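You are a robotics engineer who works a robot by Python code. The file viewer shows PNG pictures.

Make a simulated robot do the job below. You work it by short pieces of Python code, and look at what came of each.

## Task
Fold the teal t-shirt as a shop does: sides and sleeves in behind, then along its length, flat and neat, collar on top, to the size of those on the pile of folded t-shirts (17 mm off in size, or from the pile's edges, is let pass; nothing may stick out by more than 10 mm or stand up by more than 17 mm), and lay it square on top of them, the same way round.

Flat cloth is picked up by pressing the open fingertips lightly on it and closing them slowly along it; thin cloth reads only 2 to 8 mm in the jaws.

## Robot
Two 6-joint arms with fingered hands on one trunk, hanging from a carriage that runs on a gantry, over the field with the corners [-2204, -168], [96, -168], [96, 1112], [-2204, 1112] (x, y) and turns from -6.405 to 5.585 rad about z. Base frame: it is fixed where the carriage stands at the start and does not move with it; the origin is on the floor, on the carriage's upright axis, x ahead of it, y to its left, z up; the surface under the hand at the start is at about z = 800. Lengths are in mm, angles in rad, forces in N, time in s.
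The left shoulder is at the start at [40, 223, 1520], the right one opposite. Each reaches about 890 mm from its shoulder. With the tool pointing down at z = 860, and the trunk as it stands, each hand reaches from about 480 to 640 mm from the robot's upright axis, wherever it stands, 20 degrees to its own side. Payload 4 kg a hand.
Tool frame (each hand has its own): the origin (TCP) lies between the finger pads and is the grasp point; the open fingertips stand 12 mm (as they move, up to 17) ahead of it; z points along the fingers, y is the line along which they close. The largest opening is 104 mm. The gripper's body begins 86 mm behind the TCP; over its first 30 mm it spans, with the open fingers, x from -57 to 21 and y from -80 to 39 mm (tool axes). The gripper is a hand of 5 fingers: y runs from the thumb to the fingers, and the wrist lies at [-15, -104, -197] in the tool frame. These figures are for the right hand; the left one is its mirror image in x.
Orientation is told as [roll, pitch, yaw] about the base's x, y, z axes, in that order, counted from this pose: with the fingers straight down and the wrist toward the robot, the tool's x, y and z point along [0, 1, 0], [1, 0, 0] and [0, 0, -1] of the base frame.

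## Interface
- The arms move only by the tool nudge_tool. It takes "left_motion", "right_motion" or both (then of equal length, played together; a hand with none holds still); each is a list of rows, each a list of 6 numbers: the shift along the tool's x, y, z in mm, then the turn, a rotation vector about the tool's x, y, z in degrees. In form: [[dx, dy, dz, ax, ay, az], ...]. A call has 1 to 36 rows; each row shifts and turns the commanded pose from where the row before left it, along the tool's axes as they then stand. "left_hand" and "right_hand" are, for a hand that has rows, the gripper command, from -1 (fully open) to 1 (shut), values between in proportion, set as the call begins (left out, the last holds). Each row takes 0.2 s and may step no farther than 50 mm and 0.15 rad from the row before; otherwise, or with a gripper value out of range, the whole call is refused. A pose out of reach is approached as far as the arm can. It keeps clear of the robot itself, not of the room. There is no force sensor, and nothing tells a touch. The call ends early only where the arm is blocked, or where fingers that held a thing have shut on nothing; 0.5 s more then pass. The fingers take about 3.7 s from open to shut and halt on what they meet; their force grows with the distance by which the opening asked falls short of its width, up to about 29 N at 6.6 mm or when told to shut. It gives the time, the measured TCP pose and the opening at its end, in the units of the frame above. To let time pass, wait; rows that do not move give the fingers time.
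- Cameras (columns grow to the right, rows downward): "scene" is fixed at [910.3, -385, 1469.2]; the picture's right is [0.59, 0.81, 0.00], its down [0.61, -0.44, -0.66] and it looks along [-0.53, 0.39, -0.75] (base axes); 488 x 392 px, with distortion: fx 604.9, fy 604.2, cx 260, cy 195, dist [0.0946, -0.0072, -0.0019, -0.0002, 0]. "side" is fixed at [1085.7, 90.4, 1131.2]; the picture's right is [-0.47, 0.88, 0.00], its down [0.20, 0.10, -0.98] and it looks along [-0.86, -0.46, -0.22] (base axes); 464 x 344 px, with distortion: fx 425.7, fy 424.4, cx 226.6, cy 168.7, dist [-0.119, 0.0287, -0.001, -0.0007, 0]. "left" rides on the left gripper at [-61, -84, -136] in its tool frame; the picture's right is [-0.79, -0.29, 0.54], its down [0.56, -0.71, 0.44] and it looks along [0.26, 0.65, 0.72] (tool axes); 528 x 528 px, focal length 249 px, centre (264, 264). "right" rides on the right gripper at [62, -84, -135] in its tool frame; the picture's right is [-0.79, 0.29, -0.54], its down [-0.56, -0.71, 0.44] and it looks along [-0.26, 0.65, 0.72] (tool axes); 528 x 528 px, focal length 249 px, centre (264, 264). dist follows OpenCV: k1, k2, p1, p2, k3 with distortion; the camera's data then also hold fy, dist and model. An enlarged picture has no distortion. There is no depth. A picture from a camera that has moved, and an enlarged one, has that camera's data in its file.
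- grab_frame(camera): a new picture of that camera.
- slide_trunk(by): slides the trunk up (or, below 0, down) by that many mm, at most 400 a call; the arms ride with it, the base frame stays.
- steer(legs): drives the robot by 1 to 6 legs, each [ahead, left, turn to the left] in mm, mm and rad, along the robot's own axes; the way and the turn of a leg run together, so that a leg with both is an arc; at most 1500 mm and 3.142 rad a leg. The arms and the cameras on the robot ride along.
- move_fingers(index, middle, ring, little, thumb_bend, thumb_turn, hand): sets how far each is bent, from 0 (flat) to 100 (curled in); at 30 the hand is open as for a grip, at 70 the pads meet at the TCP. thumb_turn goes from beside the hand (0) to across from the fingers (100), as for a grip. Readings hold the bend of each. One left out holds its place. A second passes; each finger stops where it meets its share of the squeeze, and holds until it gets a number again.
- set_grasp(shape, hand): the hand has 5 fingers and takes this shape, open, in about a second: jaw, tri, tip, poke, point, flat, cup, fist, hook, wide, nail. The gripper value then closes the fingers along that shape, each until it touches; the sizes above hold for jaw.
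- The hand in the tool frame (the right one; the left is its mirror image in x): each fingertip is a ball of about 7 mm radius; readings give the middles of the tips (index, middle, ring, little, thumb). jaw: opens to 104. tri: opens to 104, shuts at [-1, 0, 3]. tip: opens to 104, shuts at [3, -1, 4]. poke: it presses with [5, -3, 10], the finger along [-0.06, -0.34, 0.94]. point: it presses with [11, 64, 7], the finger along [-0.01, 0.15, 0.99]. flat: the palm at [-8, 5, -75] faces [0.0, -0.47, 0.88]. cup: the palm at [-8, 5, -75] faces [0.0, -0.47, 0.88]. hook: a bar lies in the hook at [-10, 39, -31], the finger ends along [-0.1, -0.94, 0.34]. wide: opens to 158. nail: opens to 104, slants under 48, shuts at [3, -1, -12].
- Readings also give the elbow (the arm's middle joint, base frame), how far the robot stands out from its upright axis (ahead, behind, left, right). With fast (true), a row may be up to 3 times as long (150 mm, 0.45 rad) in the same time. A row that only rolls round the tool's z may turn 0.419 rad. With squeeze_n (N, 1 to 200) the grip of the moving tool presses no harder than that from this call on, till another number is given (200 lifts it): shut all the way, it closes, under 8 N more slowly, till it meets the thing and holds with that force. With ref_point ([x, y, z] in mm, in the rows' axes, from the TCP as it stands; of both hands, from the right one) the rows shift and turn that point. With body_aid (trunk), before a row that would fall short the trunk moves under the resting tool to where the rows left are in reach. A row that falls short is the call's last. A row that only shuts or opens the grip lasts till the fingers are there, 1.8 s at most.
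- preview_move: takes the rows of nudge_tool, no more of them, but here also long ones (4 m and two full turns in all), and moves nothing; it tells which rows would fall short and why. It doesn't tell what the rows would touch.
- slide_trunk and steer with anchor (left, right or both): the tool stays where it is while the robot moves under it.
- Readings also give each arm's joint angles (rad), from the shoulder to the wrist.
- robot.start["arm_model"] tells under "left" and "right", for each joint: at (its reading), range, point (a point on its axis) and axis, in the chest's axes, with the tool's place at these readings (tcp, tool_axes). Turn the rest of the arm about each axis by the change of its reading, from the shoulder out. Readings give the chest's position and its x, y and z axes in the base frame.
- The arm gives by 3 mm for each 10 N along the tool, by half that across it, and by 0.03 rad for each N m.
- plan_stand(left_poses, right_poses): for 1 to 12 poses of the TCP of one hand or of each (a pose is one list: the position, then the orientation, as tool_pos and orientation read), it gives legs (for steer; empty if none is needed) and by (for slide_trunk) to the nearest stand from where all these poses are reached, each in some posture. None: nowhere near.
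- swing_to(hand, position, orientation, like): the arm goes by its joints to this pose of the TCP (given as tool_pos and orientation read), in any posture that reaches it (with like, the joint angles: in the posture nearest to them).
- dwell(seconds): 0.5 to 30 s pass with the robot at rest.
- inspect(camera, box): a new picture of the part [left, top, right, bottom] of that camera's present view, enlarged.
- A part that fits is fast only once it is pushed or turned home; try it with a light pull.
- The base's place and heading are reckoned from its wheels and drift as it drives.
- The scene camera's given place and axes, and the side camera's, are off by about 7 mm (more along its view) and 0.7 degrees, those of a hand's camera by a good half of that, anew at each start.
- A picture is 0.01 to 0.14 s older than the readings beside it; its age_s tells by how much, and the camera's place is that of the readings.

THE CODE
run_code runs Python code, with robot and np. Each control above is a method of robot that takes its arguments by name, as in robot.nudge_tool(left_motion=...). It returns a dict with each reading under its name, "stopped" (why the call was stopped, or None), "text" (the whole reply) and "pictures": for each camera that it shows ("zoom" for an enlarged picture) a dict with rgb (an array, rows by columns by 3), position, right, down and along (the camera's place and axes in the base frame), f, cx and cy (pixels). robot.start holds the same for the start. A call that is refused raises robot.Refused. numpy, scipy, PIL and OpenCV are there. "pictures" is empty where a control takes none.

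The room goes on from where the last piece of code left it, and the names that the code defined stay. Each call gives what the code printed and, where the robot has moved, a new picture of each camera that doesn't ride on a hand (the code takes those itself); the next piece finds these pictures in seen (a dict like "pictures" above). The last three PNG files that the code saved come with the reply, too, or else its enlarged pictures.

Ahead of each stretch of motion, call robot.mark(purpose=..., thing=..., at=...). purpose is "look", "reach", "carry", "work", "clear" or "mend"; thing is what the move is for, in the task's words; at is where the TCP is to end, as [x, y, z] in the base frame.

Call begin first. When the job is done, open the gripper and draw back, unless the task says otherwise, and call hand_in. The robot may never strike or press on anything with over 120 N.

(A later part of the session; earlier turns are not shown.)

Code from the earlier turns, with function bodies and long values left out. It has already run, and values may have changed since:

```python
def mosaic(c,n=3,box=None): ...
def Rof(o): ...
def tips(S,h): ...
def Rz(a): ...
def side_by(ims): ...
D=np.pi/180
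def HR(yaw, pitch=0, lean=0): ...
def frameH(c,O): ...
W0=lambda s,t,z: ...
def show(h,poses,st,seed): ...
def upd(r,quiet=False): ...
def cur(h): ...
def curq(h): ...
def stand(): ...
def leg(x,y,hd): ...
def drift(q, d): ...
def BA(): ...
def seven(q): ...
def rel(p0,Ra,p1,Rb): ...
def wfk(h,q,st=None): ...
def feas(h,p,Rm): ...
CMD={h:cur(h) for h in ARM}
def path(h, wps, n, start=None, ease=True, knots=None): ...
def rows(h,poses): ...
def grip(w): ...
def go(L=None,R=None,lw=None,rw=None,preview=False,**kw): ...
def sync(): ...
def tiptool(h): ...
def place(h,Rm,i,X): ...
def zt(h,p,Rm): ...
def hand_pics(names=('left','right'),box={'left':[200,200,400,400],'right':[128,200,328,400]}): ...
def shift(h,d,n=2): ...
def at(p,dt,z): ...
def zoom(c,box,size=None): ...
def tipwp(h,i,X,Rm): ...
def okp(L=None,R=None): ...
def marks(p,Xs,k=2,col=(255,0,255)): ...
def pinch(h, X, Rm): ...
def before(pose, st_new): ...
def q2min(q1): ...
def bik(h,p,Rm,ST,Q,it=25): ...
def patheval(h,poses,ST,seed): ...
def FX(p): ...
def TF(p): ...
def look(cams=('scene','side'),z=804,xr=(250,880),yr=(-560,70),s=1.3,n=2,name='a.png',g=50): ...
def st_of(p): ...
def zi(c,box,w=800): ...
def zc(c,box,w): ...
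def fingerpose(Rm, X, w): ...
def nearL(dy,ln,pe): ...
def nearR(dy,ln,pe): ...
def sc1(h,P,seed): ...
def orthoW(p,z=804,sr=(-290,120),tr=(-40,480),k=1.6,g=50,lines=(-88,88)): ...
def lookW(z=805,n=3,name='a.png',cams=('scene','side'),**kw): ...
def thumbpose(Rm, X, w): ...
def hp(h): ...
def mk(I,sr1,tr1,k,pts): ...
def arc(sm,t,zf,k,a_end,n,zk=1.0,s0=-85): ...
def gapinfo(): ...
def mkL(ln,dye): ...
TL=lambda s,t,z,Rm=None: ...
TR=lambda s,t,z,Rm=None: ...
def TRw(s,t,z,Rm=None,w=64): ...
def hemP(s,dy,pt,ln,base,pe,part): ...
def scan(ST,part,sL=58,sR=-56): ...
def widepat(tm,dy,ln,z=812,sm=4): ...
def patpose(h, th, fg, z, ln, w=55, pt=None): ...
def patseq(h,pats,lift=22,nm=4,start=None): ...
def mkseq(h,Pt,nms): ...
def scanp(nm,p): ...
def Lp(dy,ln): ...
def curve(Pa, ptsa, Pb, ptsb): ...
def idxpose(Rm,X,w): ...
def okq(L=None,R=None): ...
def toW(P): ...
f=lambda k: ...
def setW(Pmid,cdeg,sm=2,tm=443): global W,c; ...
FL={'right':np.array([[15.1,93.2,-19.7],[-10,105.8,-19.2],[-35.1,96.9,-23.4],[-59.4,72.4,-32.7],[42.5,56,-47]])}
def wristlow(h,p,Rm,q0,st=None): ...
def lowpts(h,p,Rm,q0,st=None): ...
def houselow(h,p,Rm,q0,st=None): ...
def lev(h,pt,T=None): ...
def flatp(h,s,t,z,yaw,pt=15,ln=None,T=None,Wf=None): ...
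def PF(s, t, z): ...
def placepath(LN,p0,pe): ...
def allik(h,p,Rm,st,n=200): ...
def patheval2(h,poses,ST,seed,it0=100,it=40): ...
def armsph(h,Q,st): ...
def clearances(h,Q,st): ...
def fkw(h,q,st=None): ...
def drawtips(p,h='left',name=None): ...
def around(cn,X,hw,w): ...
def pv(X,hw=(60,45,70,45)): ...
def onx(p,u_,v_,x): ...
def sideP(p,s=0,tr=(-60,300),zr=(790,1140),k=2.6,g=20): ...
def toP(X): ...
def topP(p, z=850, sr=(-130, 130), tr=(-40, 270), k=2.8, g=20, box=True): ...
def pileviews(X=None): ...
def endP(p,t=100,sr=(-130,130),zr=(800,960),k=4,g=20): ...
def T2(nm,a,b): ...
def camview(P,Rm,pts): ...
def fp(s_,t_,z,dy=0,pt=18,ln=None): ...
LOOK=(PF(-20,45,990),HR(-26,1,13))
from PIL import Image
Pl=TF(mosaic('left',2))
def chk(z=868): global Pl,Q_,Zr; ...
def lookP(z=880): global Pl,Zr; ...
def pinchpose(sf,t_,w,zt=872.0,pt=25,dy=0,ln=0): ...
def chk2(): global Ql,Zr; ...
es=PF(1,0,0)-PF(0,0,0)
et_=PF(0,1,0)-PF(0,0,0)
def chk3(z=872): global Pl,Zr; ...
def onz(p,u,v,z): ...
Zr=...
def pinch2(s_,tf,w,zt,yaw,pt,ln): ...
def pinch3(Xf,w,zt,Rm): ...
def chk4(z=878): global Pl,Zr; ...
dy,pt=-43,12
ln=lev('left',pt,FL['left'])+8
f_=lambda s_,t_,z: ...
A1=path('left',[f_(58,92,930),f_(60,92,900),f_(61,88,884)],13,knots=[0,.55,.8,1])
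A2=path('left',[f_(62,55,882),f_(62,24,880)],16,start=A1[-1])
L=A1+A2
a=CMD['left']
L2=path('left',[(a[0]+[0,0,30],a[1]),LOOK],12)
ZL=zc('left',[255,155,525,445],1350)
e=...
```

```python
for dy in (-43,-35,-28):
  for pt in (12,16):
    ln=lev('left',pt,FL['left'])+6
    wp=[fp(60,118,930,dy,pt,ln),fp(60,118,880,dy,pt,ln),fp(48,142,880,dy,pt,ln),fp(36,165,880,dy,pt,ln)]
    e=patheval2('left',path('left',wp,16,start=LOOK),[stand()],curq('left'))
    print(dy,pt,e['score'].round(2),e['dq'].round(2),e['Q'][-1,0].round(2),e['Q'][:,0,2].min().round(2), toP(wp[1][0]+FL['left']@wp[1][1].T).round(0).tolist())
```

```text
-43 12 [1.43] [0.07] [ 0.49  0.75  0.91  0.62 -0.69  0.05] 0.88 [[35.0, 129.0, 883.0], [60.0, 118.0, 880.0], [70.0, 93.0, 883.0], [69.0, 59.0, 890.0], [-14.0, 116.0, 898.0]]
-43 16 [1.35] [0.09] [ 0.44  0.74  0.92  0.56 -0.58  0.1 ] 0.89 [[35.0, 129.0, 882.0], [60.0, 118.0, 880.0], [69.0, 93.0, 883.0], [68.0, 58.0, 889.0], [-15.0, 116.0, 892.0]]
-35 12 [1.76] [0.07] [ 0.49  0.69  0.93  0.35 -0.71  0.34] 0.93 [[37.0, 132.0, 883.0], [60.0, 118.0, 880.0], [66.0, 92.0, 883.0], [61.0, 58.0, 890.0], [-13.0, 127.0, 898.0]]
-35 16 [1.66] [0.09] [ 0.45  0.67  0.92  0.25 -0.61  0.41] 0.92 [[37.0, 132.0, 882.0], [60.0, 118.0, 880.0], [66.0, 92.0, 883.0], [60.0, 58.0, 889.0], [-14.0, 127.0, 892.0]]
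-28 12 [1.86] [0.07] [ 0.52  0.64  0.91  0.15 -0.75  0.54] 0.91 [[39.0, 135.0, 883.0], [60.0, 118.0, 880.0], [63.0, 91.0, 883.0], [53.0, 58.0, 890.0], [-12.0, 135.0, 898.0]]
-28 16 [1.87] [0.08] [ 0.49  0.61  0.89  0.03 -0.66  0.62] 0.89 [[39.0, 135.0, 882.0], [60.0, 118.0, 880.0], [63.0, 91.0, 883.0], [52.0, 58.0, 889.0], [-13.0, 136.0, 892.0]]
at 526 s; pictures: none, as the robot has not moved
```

```python
dy,pt=-43,12; ln=lev('left',pt,FL['left'])+7
A1=path('left',[f_(56,105,935),f_(60,112,902),f_(60,114,881)],13,knots=[0,.55,.8,1])
A2=path('left',[f_(47,138,880.5)],9,start=A1[-1])
L=A1+A2
if okp(L):
    robot.mark(purpose='mend',thing='upper half of the teal t-shirt, drawn back square',at=list(map(float,L[-1][0])))
    r=go(L); print(toP(tips(r,'left')).round(1).tolist())
    chk4(884)
```

```text
t 530.2 stopped None base [97.7, -167.0, -1.011] chest [96.3, -163.9, 1250.0] hd -57.70
  left [1004.2, -230.8, 840.8] [  0.3 -12.1 -30.5] w 0.0 q [ 0.42  0.81  0.93  0.68 -0.67  0.05]
  right [166.3, -317.9, 964.8] [ 15.8 -47.8 -11.8] w 96.0 q [-1.02 -0.04  2.38 -1.56  1.05  1.56]
   left meas-cmd [-0.2  1.3  0.7] [-0.2  0.   0.2] tips [[1073.0, -289.1, 884.2], [1095.2, -272.4, 882.0], [1098.8, -245.8, 884.4], [1023.7, -289.1, 898.4]]
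[[22.2, 147.2, 884.2], [47.4, 135.6, 882.0], [56.6, 110.4, 884.4], [54.6, 76.5, 891.8], [-26.0, 136.7, 898.4]]
[-155.888   43.697  960.204]
at 530 s; pictures: scene, side, n1.png, n2.png
```

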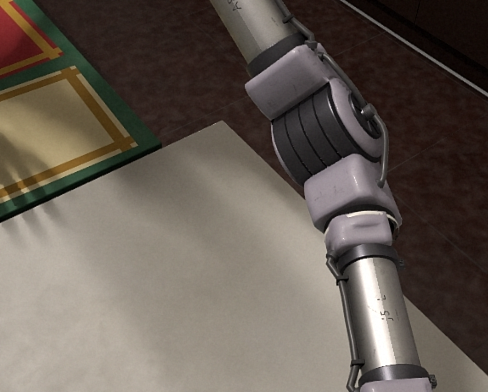

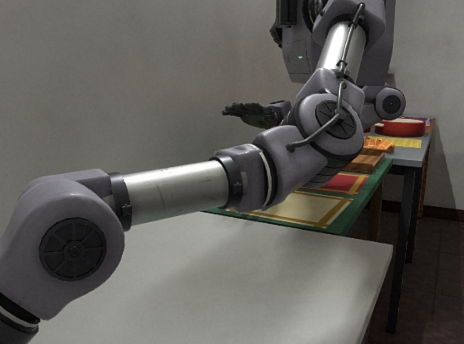

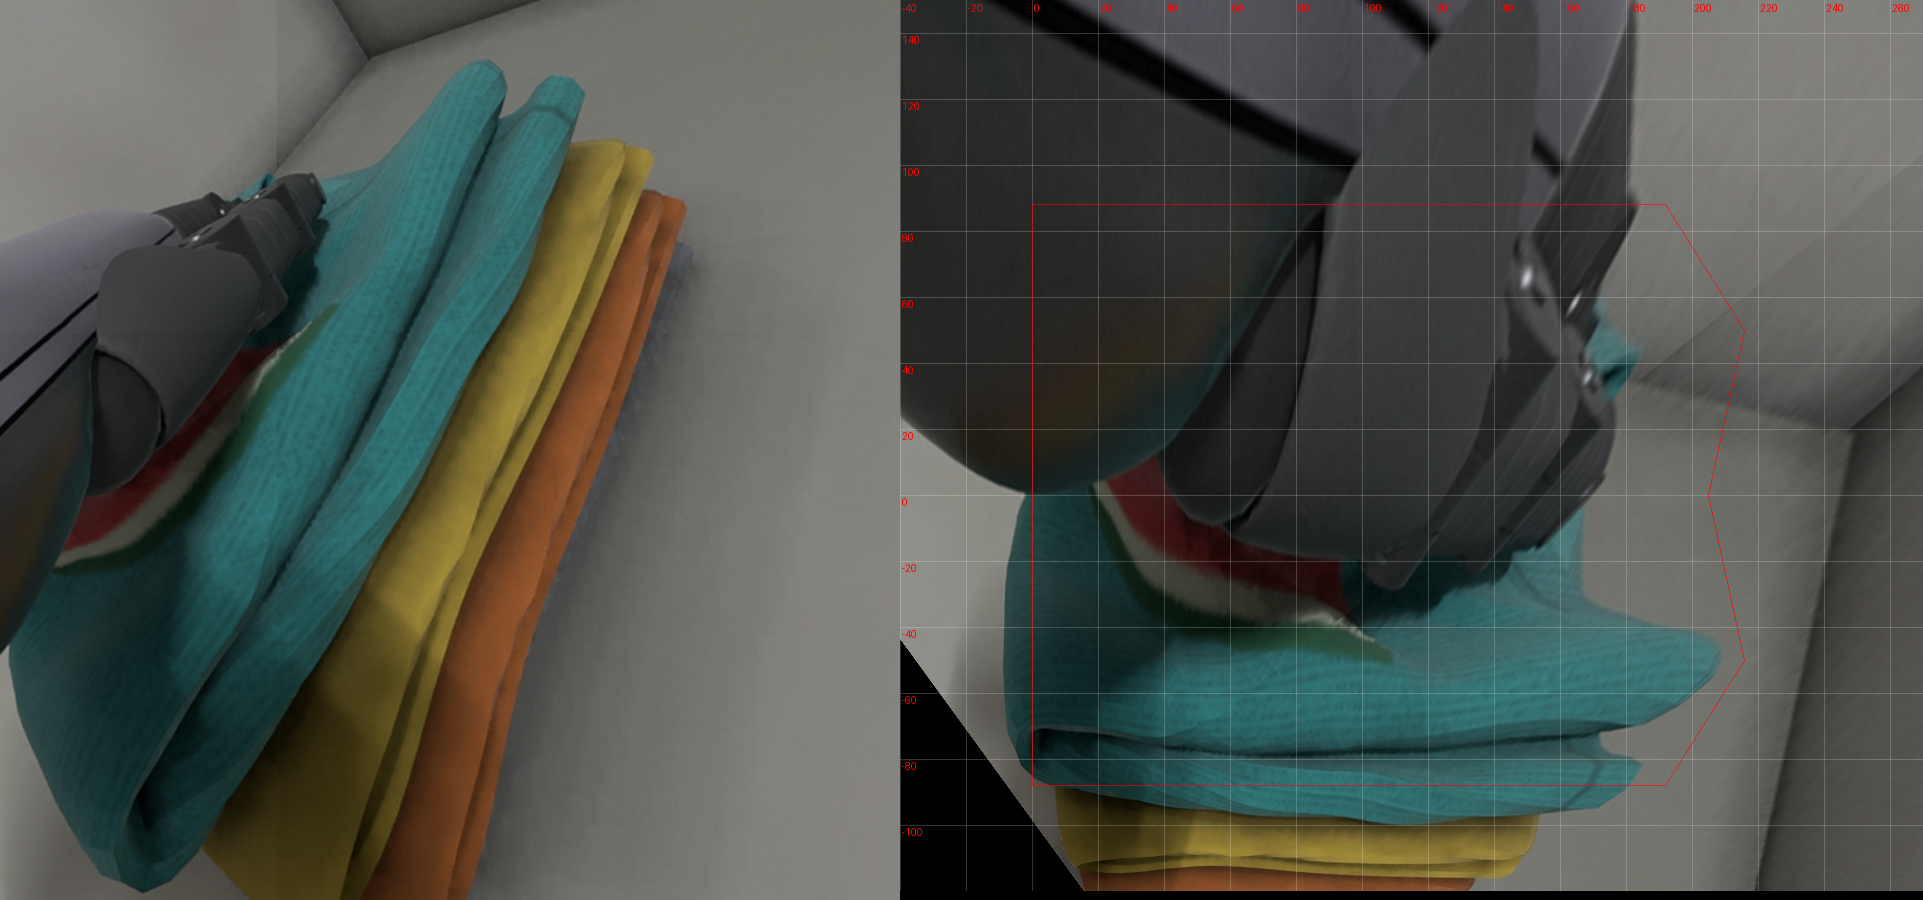

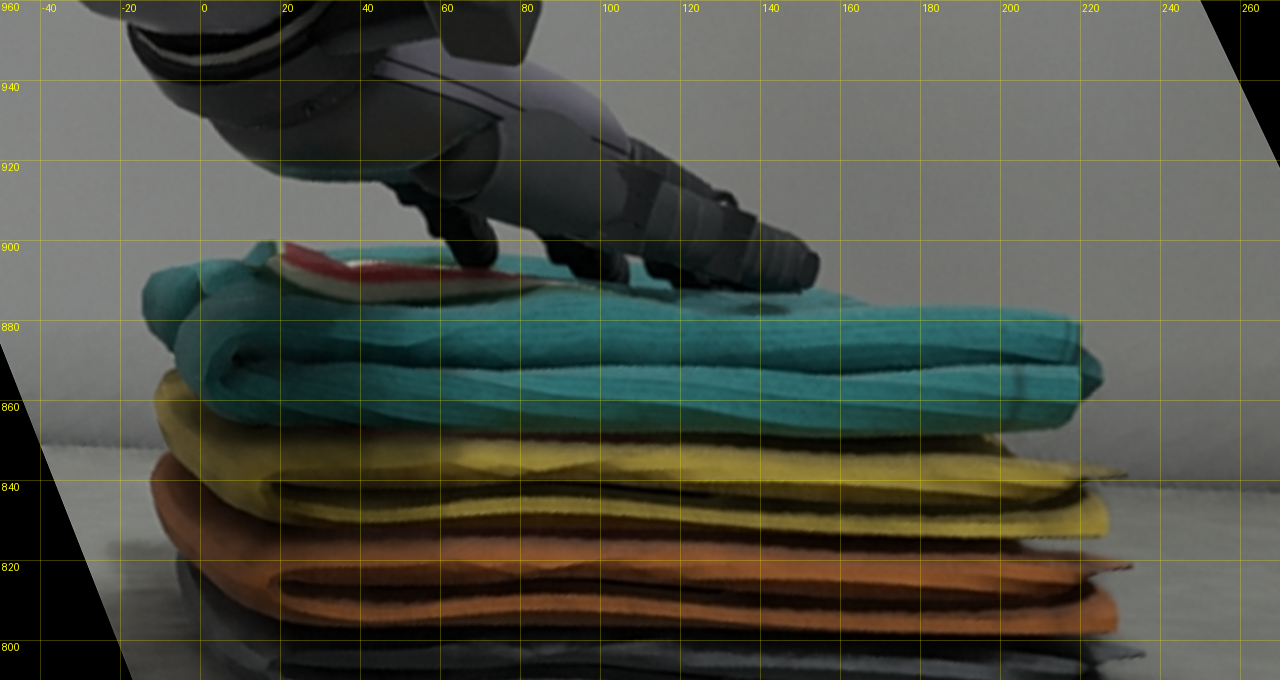

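```python
Rs=HR(6,20,0); Xs=(-39,172)
a=CMD['left']
L0=path('left',[(a[0]+[-4,2,45],a[1]),(PF(-50,135,945),HR(-14,16,0))],9)
A=pinch3(Xs,38,883,Rs)
L=path('left',[(A[0]+[0,0,42],HR(2,19,0)),(A[0]+[0,0,13],Rs),A],15,start=L0[-1],knots=[0,.5,.8,1])
e=patheval2('left',L0+L,[stand()],curq('left')); print(e['score'],e['dq'])
if okp(L0+L):
    robot.mark(purpose='reach',thing='near shoulder of the teal t-shirt on the pile',at=list(map(float,A[0])))
    go(L0)
    upd(robot.set_grasp(shape='jaw',hand='left'),quiet=True)
    r=go(L,lw=38); print(toP(tips(r,'left')).round(1).tolist())
    chk2()
```

```text
[1.72] [0.12]
t 532.5 stopped None base [97.7, -167.0, -1.011] chest [96.4, -164.0, 1250.0] hd -57.70
  left [1000.4, -291.6, 945.4] [  0.1 -15.9 -14.1] w 0.0 q [ 0.53  0.71  1.15  0.14 -0.97  0.59]
  right [166.4, -317.9, 964.8] [ 15.8 -47.8 -11.9] w 96.0 q [-1.02 -0.04  2.38 -1.56  1.05  1.56]
   left meas-cmd [0.5 1.  0.4] [ 0.1  0.  -0.1] tips [[1079.9, -327.3, 994.7], [1096.6, -305.1, 993.2], [1092.4, -278.5, 994.8], [1031.7, -340.9, 1006.1]]
t 536.8 stopped None base [97.7, -167.0, -1.011] chest [96.3, -164.0, 1250.0] hd -57.70
  left [993.6, -327.6, 895.4] [  0.2 -19.9   6.1] w 38.4 q [ 0.68  0.48  0.82 -0.47 -0.94  1.09]
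  right [166.3, -318.0, 964.8] [ 15.8 -47.8 -11.8] w 96.0 q [-1.02 -0.04  2.38 -1.56  1.05  1.56]
   left meas-cmd [0.6 1.4 0.5] [0.1 0.1 0.1] tips [[1020.0, -333.0, 900.9], [1018.5, -315.1, 900.3], [1014.5, -297.1, 904.3], [969.1, -330.5, 883.6]]
[[-39.0, 178.8, 900.9], [-36.6, 161.0, 900.3], [-36.7, 142.6, 904.3], [-37.0, 122.0, 916.6], [-88.2, 165.5, 883.6]]
at 537 s; pictures: scene, side, n1.png, n2.png
```

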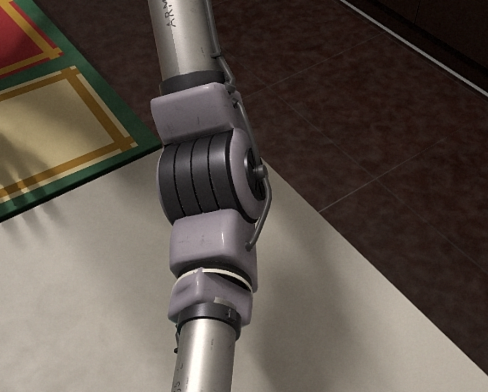

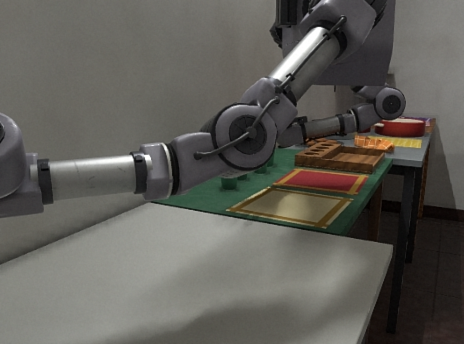

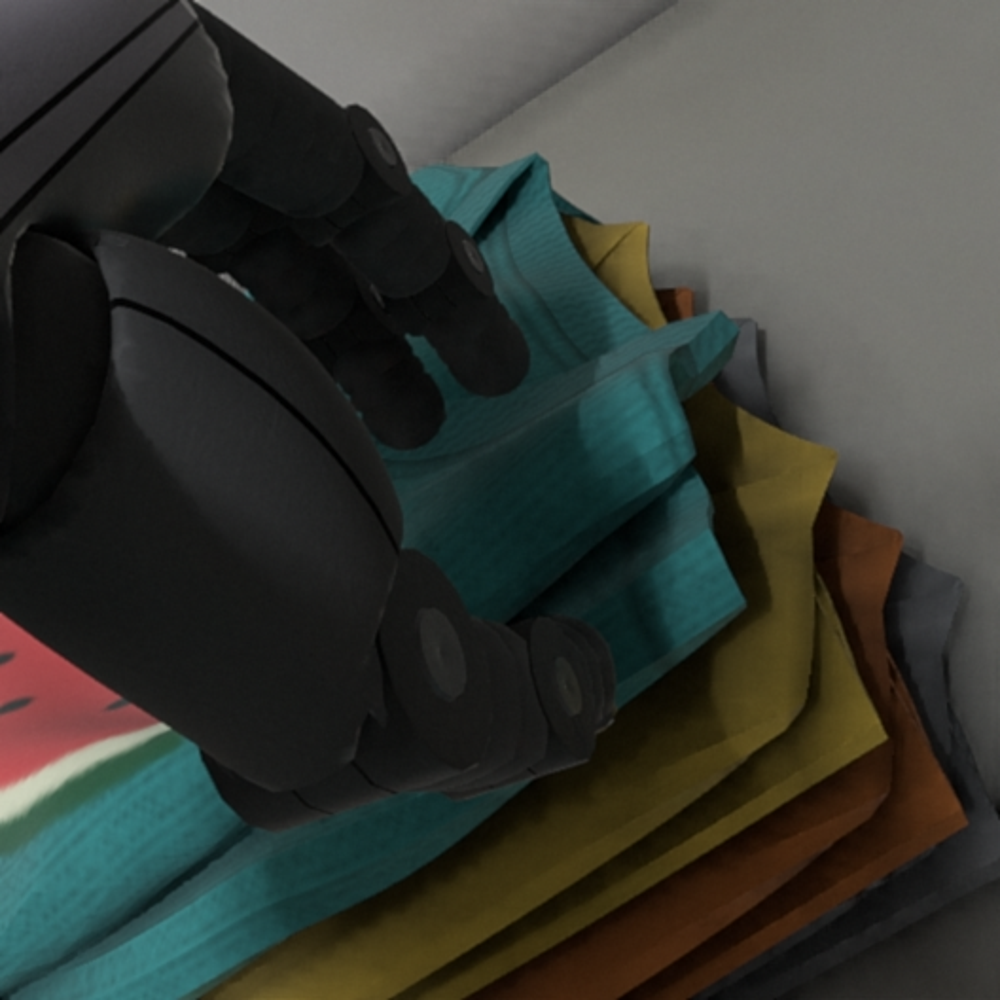

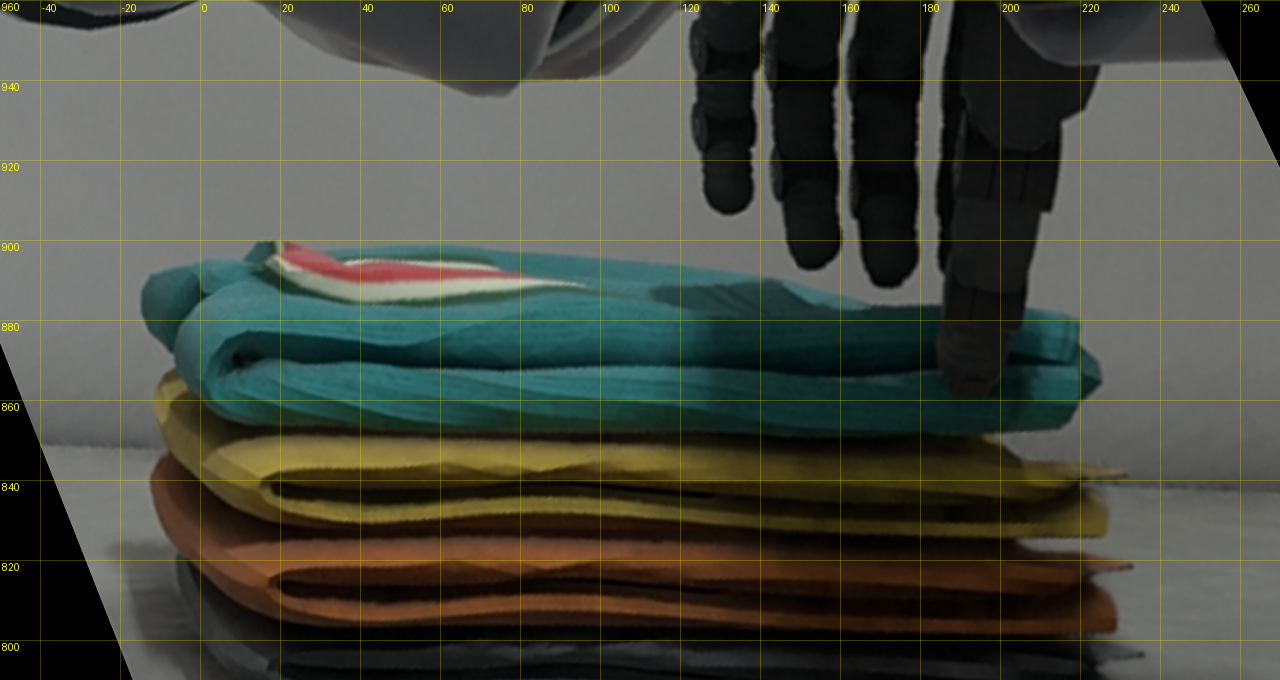

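```python
L=[pinch3(Xs,w,z,HR(6,p,0)) for w,z,p in ((34,885.3,19),(28,885,18),(22.5,884,17),(17,883,16),(12,882.3,15),(8,882,14),(7,882,14),(7,882,14),(7,882,14),(7,882,14))]
if okp(L):
    robot.mark(purpose='mend',thing='near shoulder of the teal t-shirt, pinched',at=list(map(float,L[-1][0])))
    r=go(L,lw=0); gapinfo(); print(toP(tips(r,'left')).round(1).tolist(), r['left_bend'])
    chk2()
```

```text
t 539.1 stopped None base [97.7, -167.0, -1.011] chest [96.4, -164.0, 1250.0] hd -57.70
  left [1007.9, -326.0, 888.7] [  0.  -14.    6.1] w 0.0 q [ 0.81  0.49  0.62 -0.39 -0.89  1.  ]
  right [166.4, -318.0, 964.8] [ 15.8 -47.8 -11.8] w 96.0 q [-1.02 -0.04  2.38 -1.56  1.05  1.56]
   left meas-cmd [0.3 1.5 1.2] [-0.   0.   0.1] tips [[1012.8, -331.1, 885.9], [1010.9, -315.1, 884.8], [1005.4, -300.2, 887.5], [998.2, -327.5, 882.0]]
left thumb-index 15.5 thumb-middle 18.0 0.0
right thumb-index 50.6 thumb-middle 74.8 96.0
[[-45.6, 175.4, 885.9], [-44.0, 159.4, 884.8], [-46.2, 143.7, 887.5], [-47.7, 126.3, 900.0], [-59.1, 168.8, 882.0]] [69.0, 70.0, 71.0, 72.0, 70.0, 100.0]
at 539 s; pictures: scene, side, n1.png, n2.png
```

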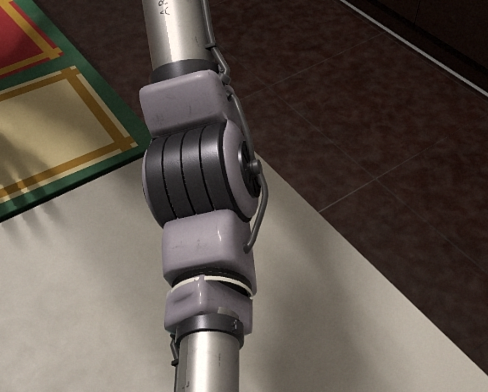

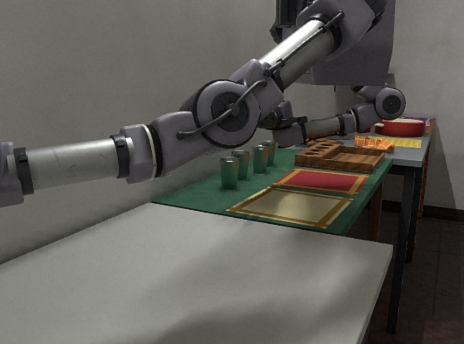

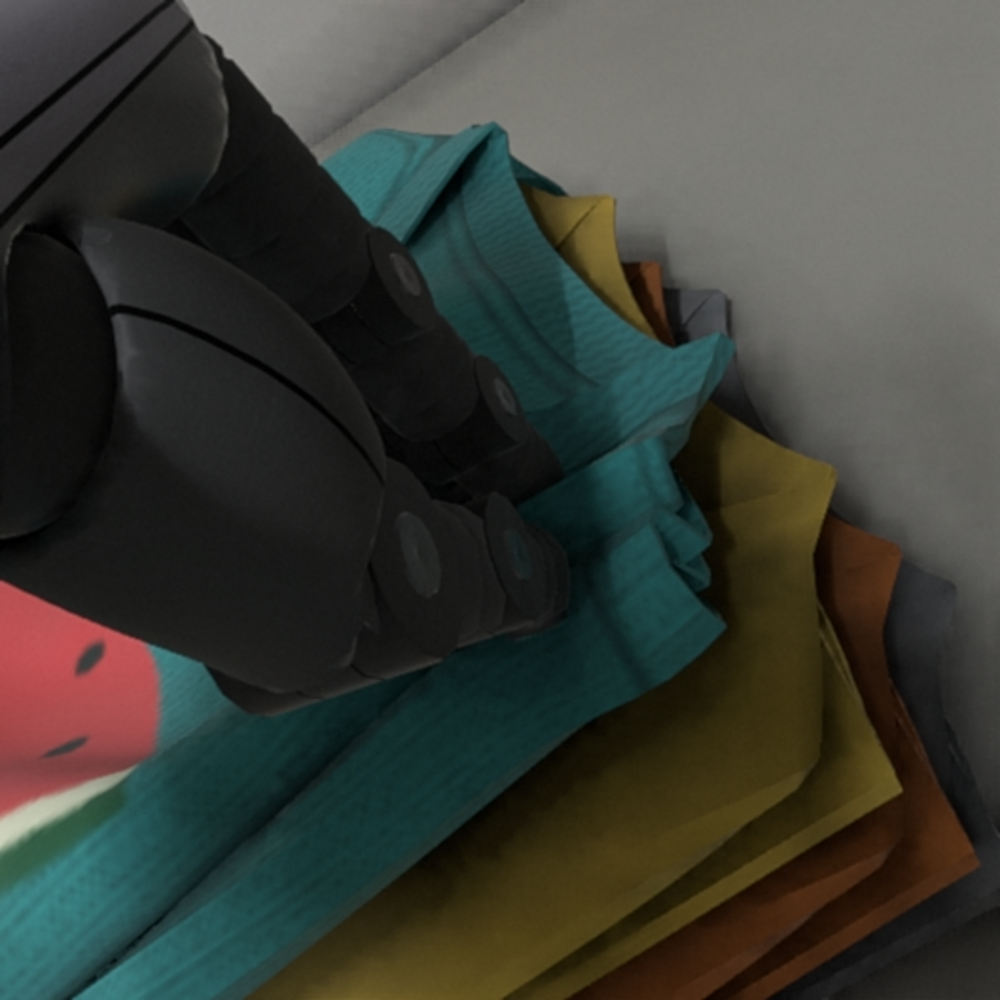

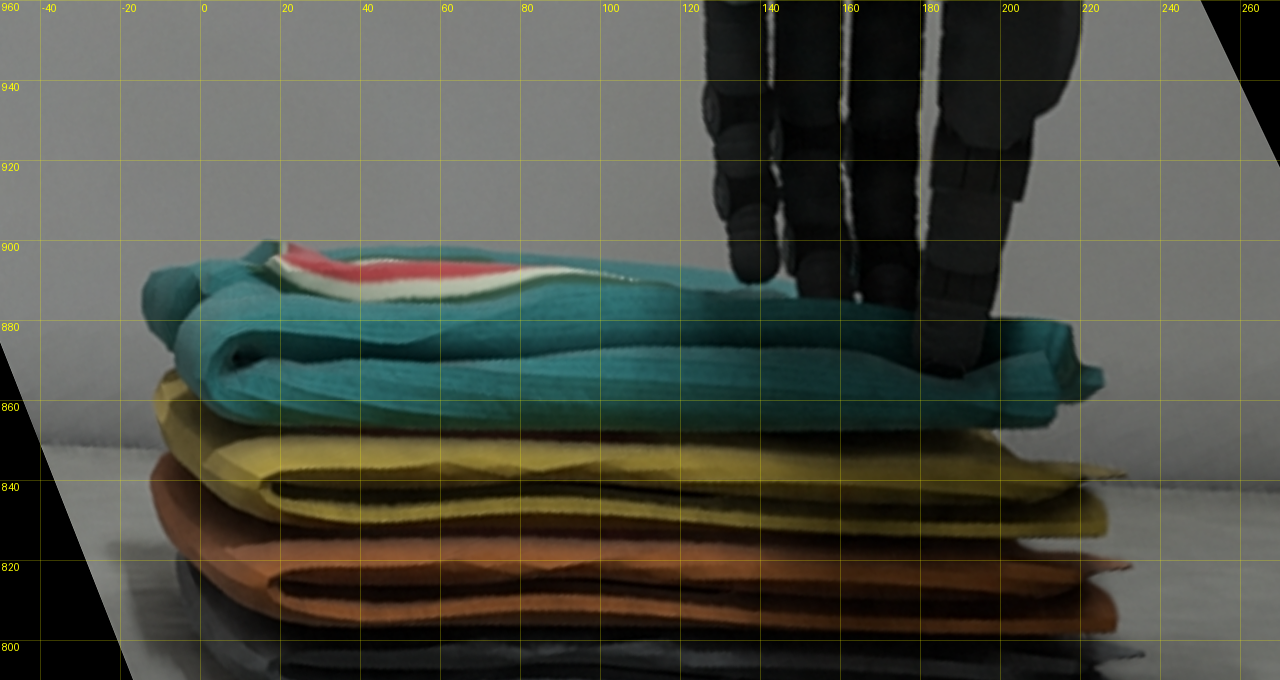

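```python
P0,Rp=CMD['left']
L=path('left',[(P0+[0,0,6]-es*4+et_*2,Rp),(P0+[0,0,8]-es*15+et_*7,Rz(-4*D)@Rp)],7)
robot.mark(purpose='mend',thing='upper half of the teal t-shirt, drawn back square',at=list(map(float,P0+[0,0,8]-es*28+et_*12)))
r=go(L); gapinfo(); print(toP(tips(r,'left')).round(1).tolist())
def chk5(z=880):
    global Zr,Pl
    Pl=TF(mosaic('left',2))
    side_by([Image.fromarray(Pl['rgb'][300:1056,100:856]).resize((900,900),Image.BICUBIC),topP(Pl,z,sr=(-120,150),k=3.3)]).save('n1.png')
    Zr=around('right',PF(0,110,870),40,1500)
    sideP(Zr,tr=(-50,270),zr=(790,960),k=4).save('n2.png'); print(toP(Pl['position']))
chk5(874)
```

```text
t 541.0 stopped None base [97.7, -167.0, -1.011] chest [96.4, -164.0, 1250.0] hd -57.70
  left [994.7, -336.5, 896.6] [  0.1 -14.1   2. ] w 0.0 q [ 0.74  0.49  0.78 -0.31 -0.95  0.92]
  right [166.4, -318.0, 964.8] [ 15.8 -47.8 -11.8] w 96.0 q [-1.02 -0.04  2.38 -1.56  1.05  1.56]
   left meas-cmd [0.3 1.  1.1] [ 0.1 -0.1  0. ] tips [[999.4, -342.5, 893.9], [1000.4, -326.7, 893.0], [994.1, -310.6, 895.5], [985.9, -337.2, 889.9]]
left thumb-index 15.1 thumb-middle 18.2 0.0
right thumb-index 50.6 thumb-middle 74.8 96.0
[[-61.1, 183.7, 893.9], [-56.8, 168.5, 893.0], [-59.5, 151.4, 895.5], [-59.8, 134.0, 908.0], [-73.2, 175.6, 889.9]]
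[-189.982  214.491 1012.217]
at 541 s; pictures: scene, side, n1.png, n2.png
```

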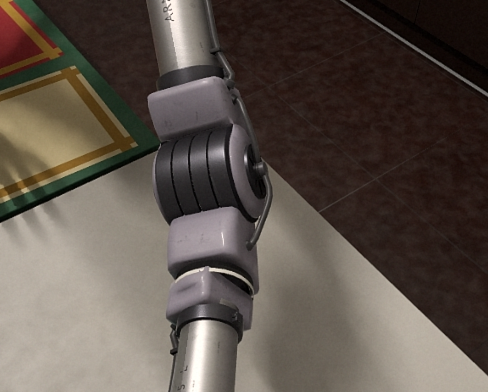

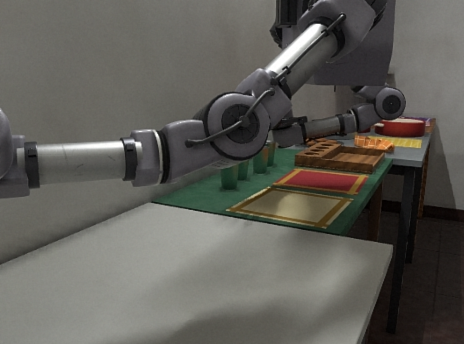

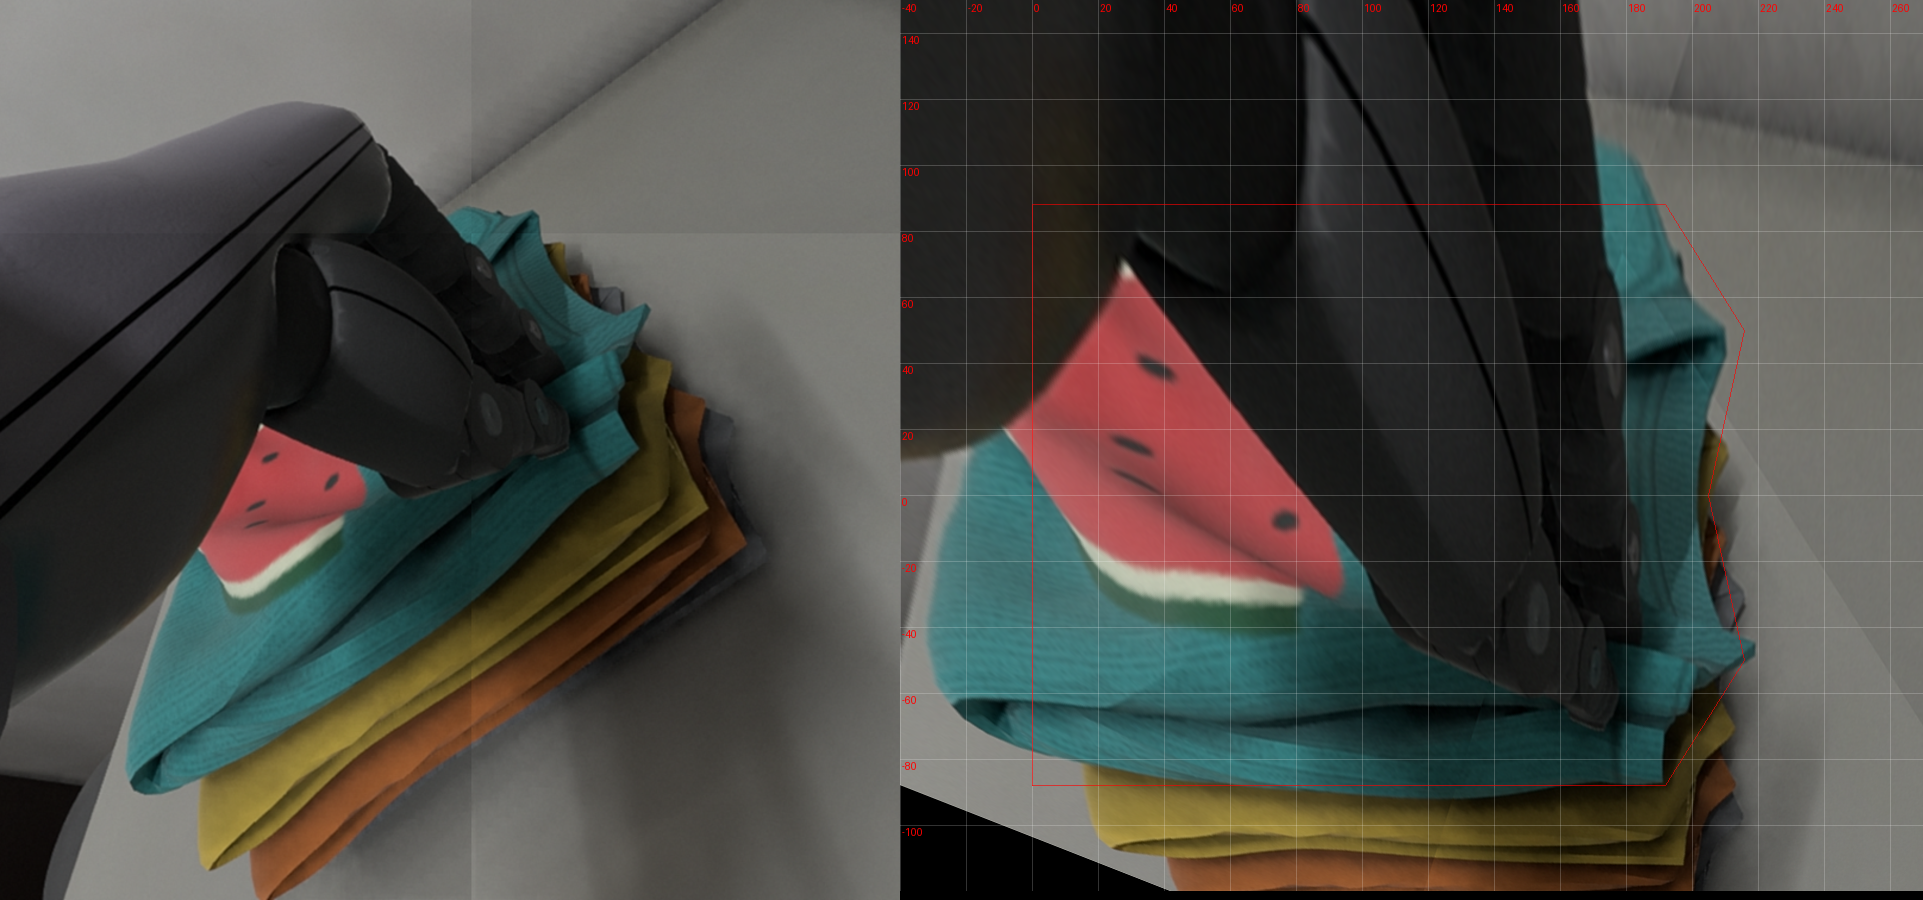

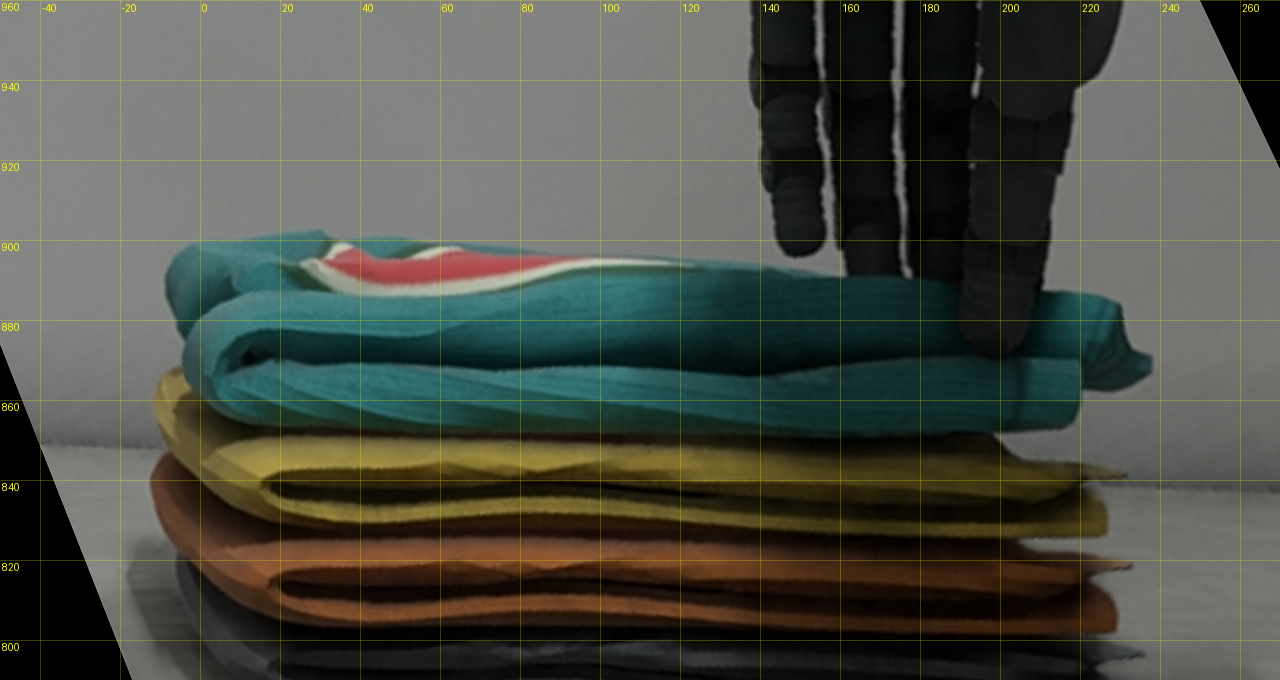

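```python
P1,Rp=CMD['left']
L=path('left',[(P1+[0,0,-1]-es*10+et_*0,Rz(-2*D)@Rp)],5)
r=go(L); gapinfo(); print(toP(tips(r,'left')).round(1).tolist())
chk5(880)
```

```text
t 542.6 stopped None base [97.7, -167.0, -1.011] chest [96.4, -164.1, 1250.0] hd -57.70
  left [984.7, -338.4, 895.3] [  0.  -14.2   0. ] w 0.0 q [ 0.68  0.5   0.88 -0.27 -0.97  0.89]
  right [166.4, -318.1, 964.8] [ 15.8 -47.8 -11.8] w 96.0 q [-1.02 -0.04  2.38 -1.56  1.05  1.56]
   left meas-cmd [0.1 1.3 0.8] [ 0.  -0.2  0. ] tips [[989.2, -344.6, 892.6], [990.8, -328.8, 891.7], [985.0, -312.5, 894.1], [975.9, -338.8, 888.6]]
left thumb-index 15.1 thumb-middle 18.2 0.0
right thumb-index 50.6 thumb-middle 74.8 96.0
[[-71.6, 183.6, 892.6], [-66.6, 168.5, 891.7], [-68.8, 151.3, 894.1], [-68.5, 133.9, 906.6], [-83.3, 175.1, 888.6]]
[-201.63   209.203 1010.613]
at 543 s; pictures: scene, side, n1.png, n2.png
```

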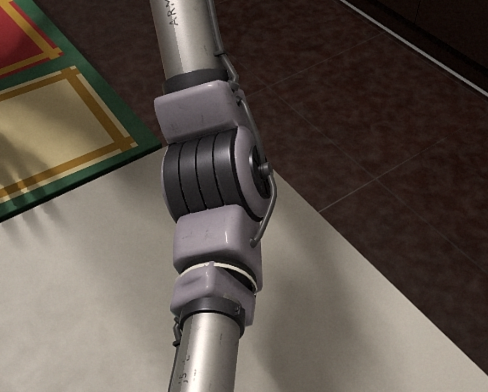

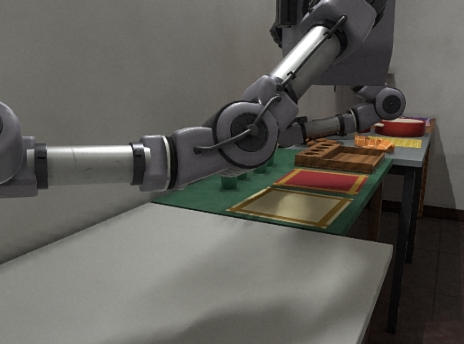

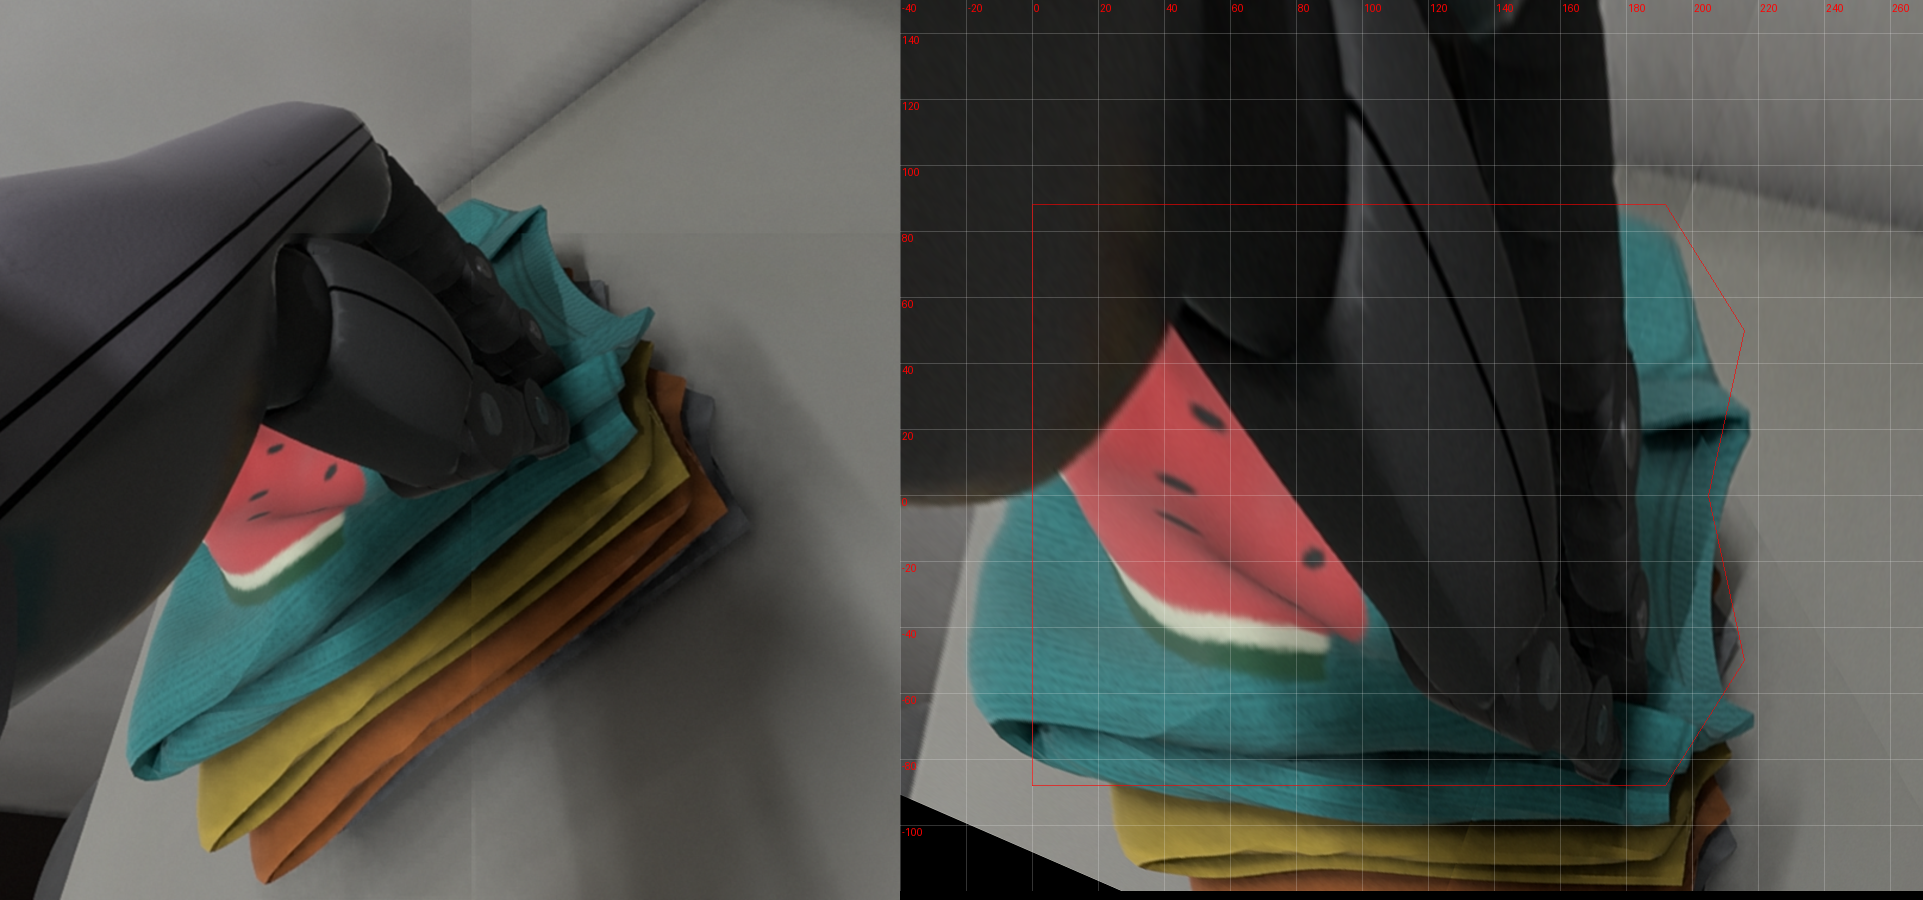

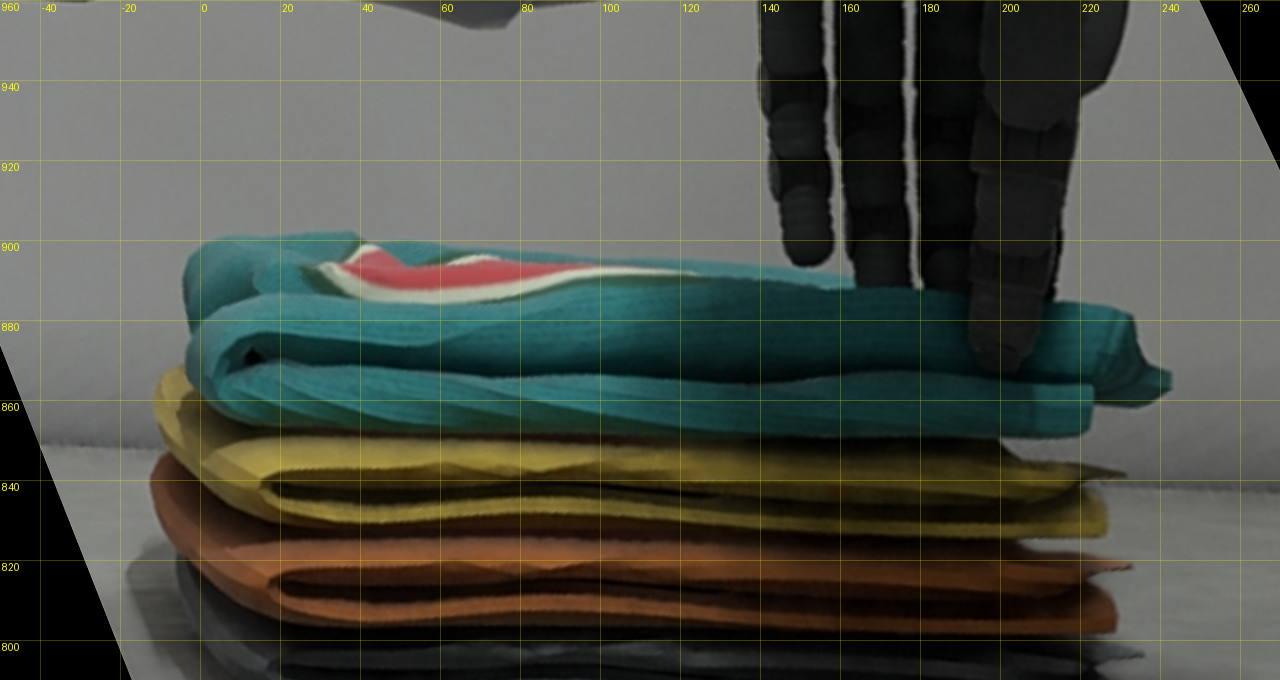

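```python
P1,Rp=CMD['left']; fgq=toP(P1+Rp@np.array([0,3.5+7,3.5])); print(fgq)
L1=[pinch3((fgq[0]-d,fgq[1]),w,z,Rp) for d,w,z in ((-1,7,887.5),(1,11,887),(3,16,887.5),(3.5,22,889),(4,27,893),(4,30,901))]
L2=path('left',[(L1[-1][0]+[0,0,32],Rp),LOOK],12,start=L1[-1])
if okp(L1+L2):
    robot.mark(purpose='clear',thing='teal t-shirt on the pile',at=list(map(float,LOOK[0])))
    r=go(L1+L2,lw=30)
    lookP(880)
```

```text
[-64.187 180.14  893.643]
t 546.7 stopped None base [97.7, -167.0, -1.011] chest [96.4, -164.1, 1250.0] hd -57.70
  left [1010.6, -197.0, 991.6] [ 12.9  -1.1 -26. ] w 31.4 q [ 0.64  0.89  1.1   0.41 -1.25  0.1 ]
  right [166.5, -318.1, 964.8] [ 15.8 -47.8 -11.8] w 96.0 q [-1.02 -0.04  2.38 -1.56  1.05  1.56]
   left meas-cmd [0.6 1.2 1.6] [-0.1 -0.  -0. ] tips [[1027.7, -211.6, 987.0], [1035.7, -197.4, 990.2], [1042.6, -182.2, 997.7], [990.9, -186.5, 988.1]]
[-142.893   59.9   1114.088]
at 547 s; pictures: scene, side, n1.png, n2.png
```

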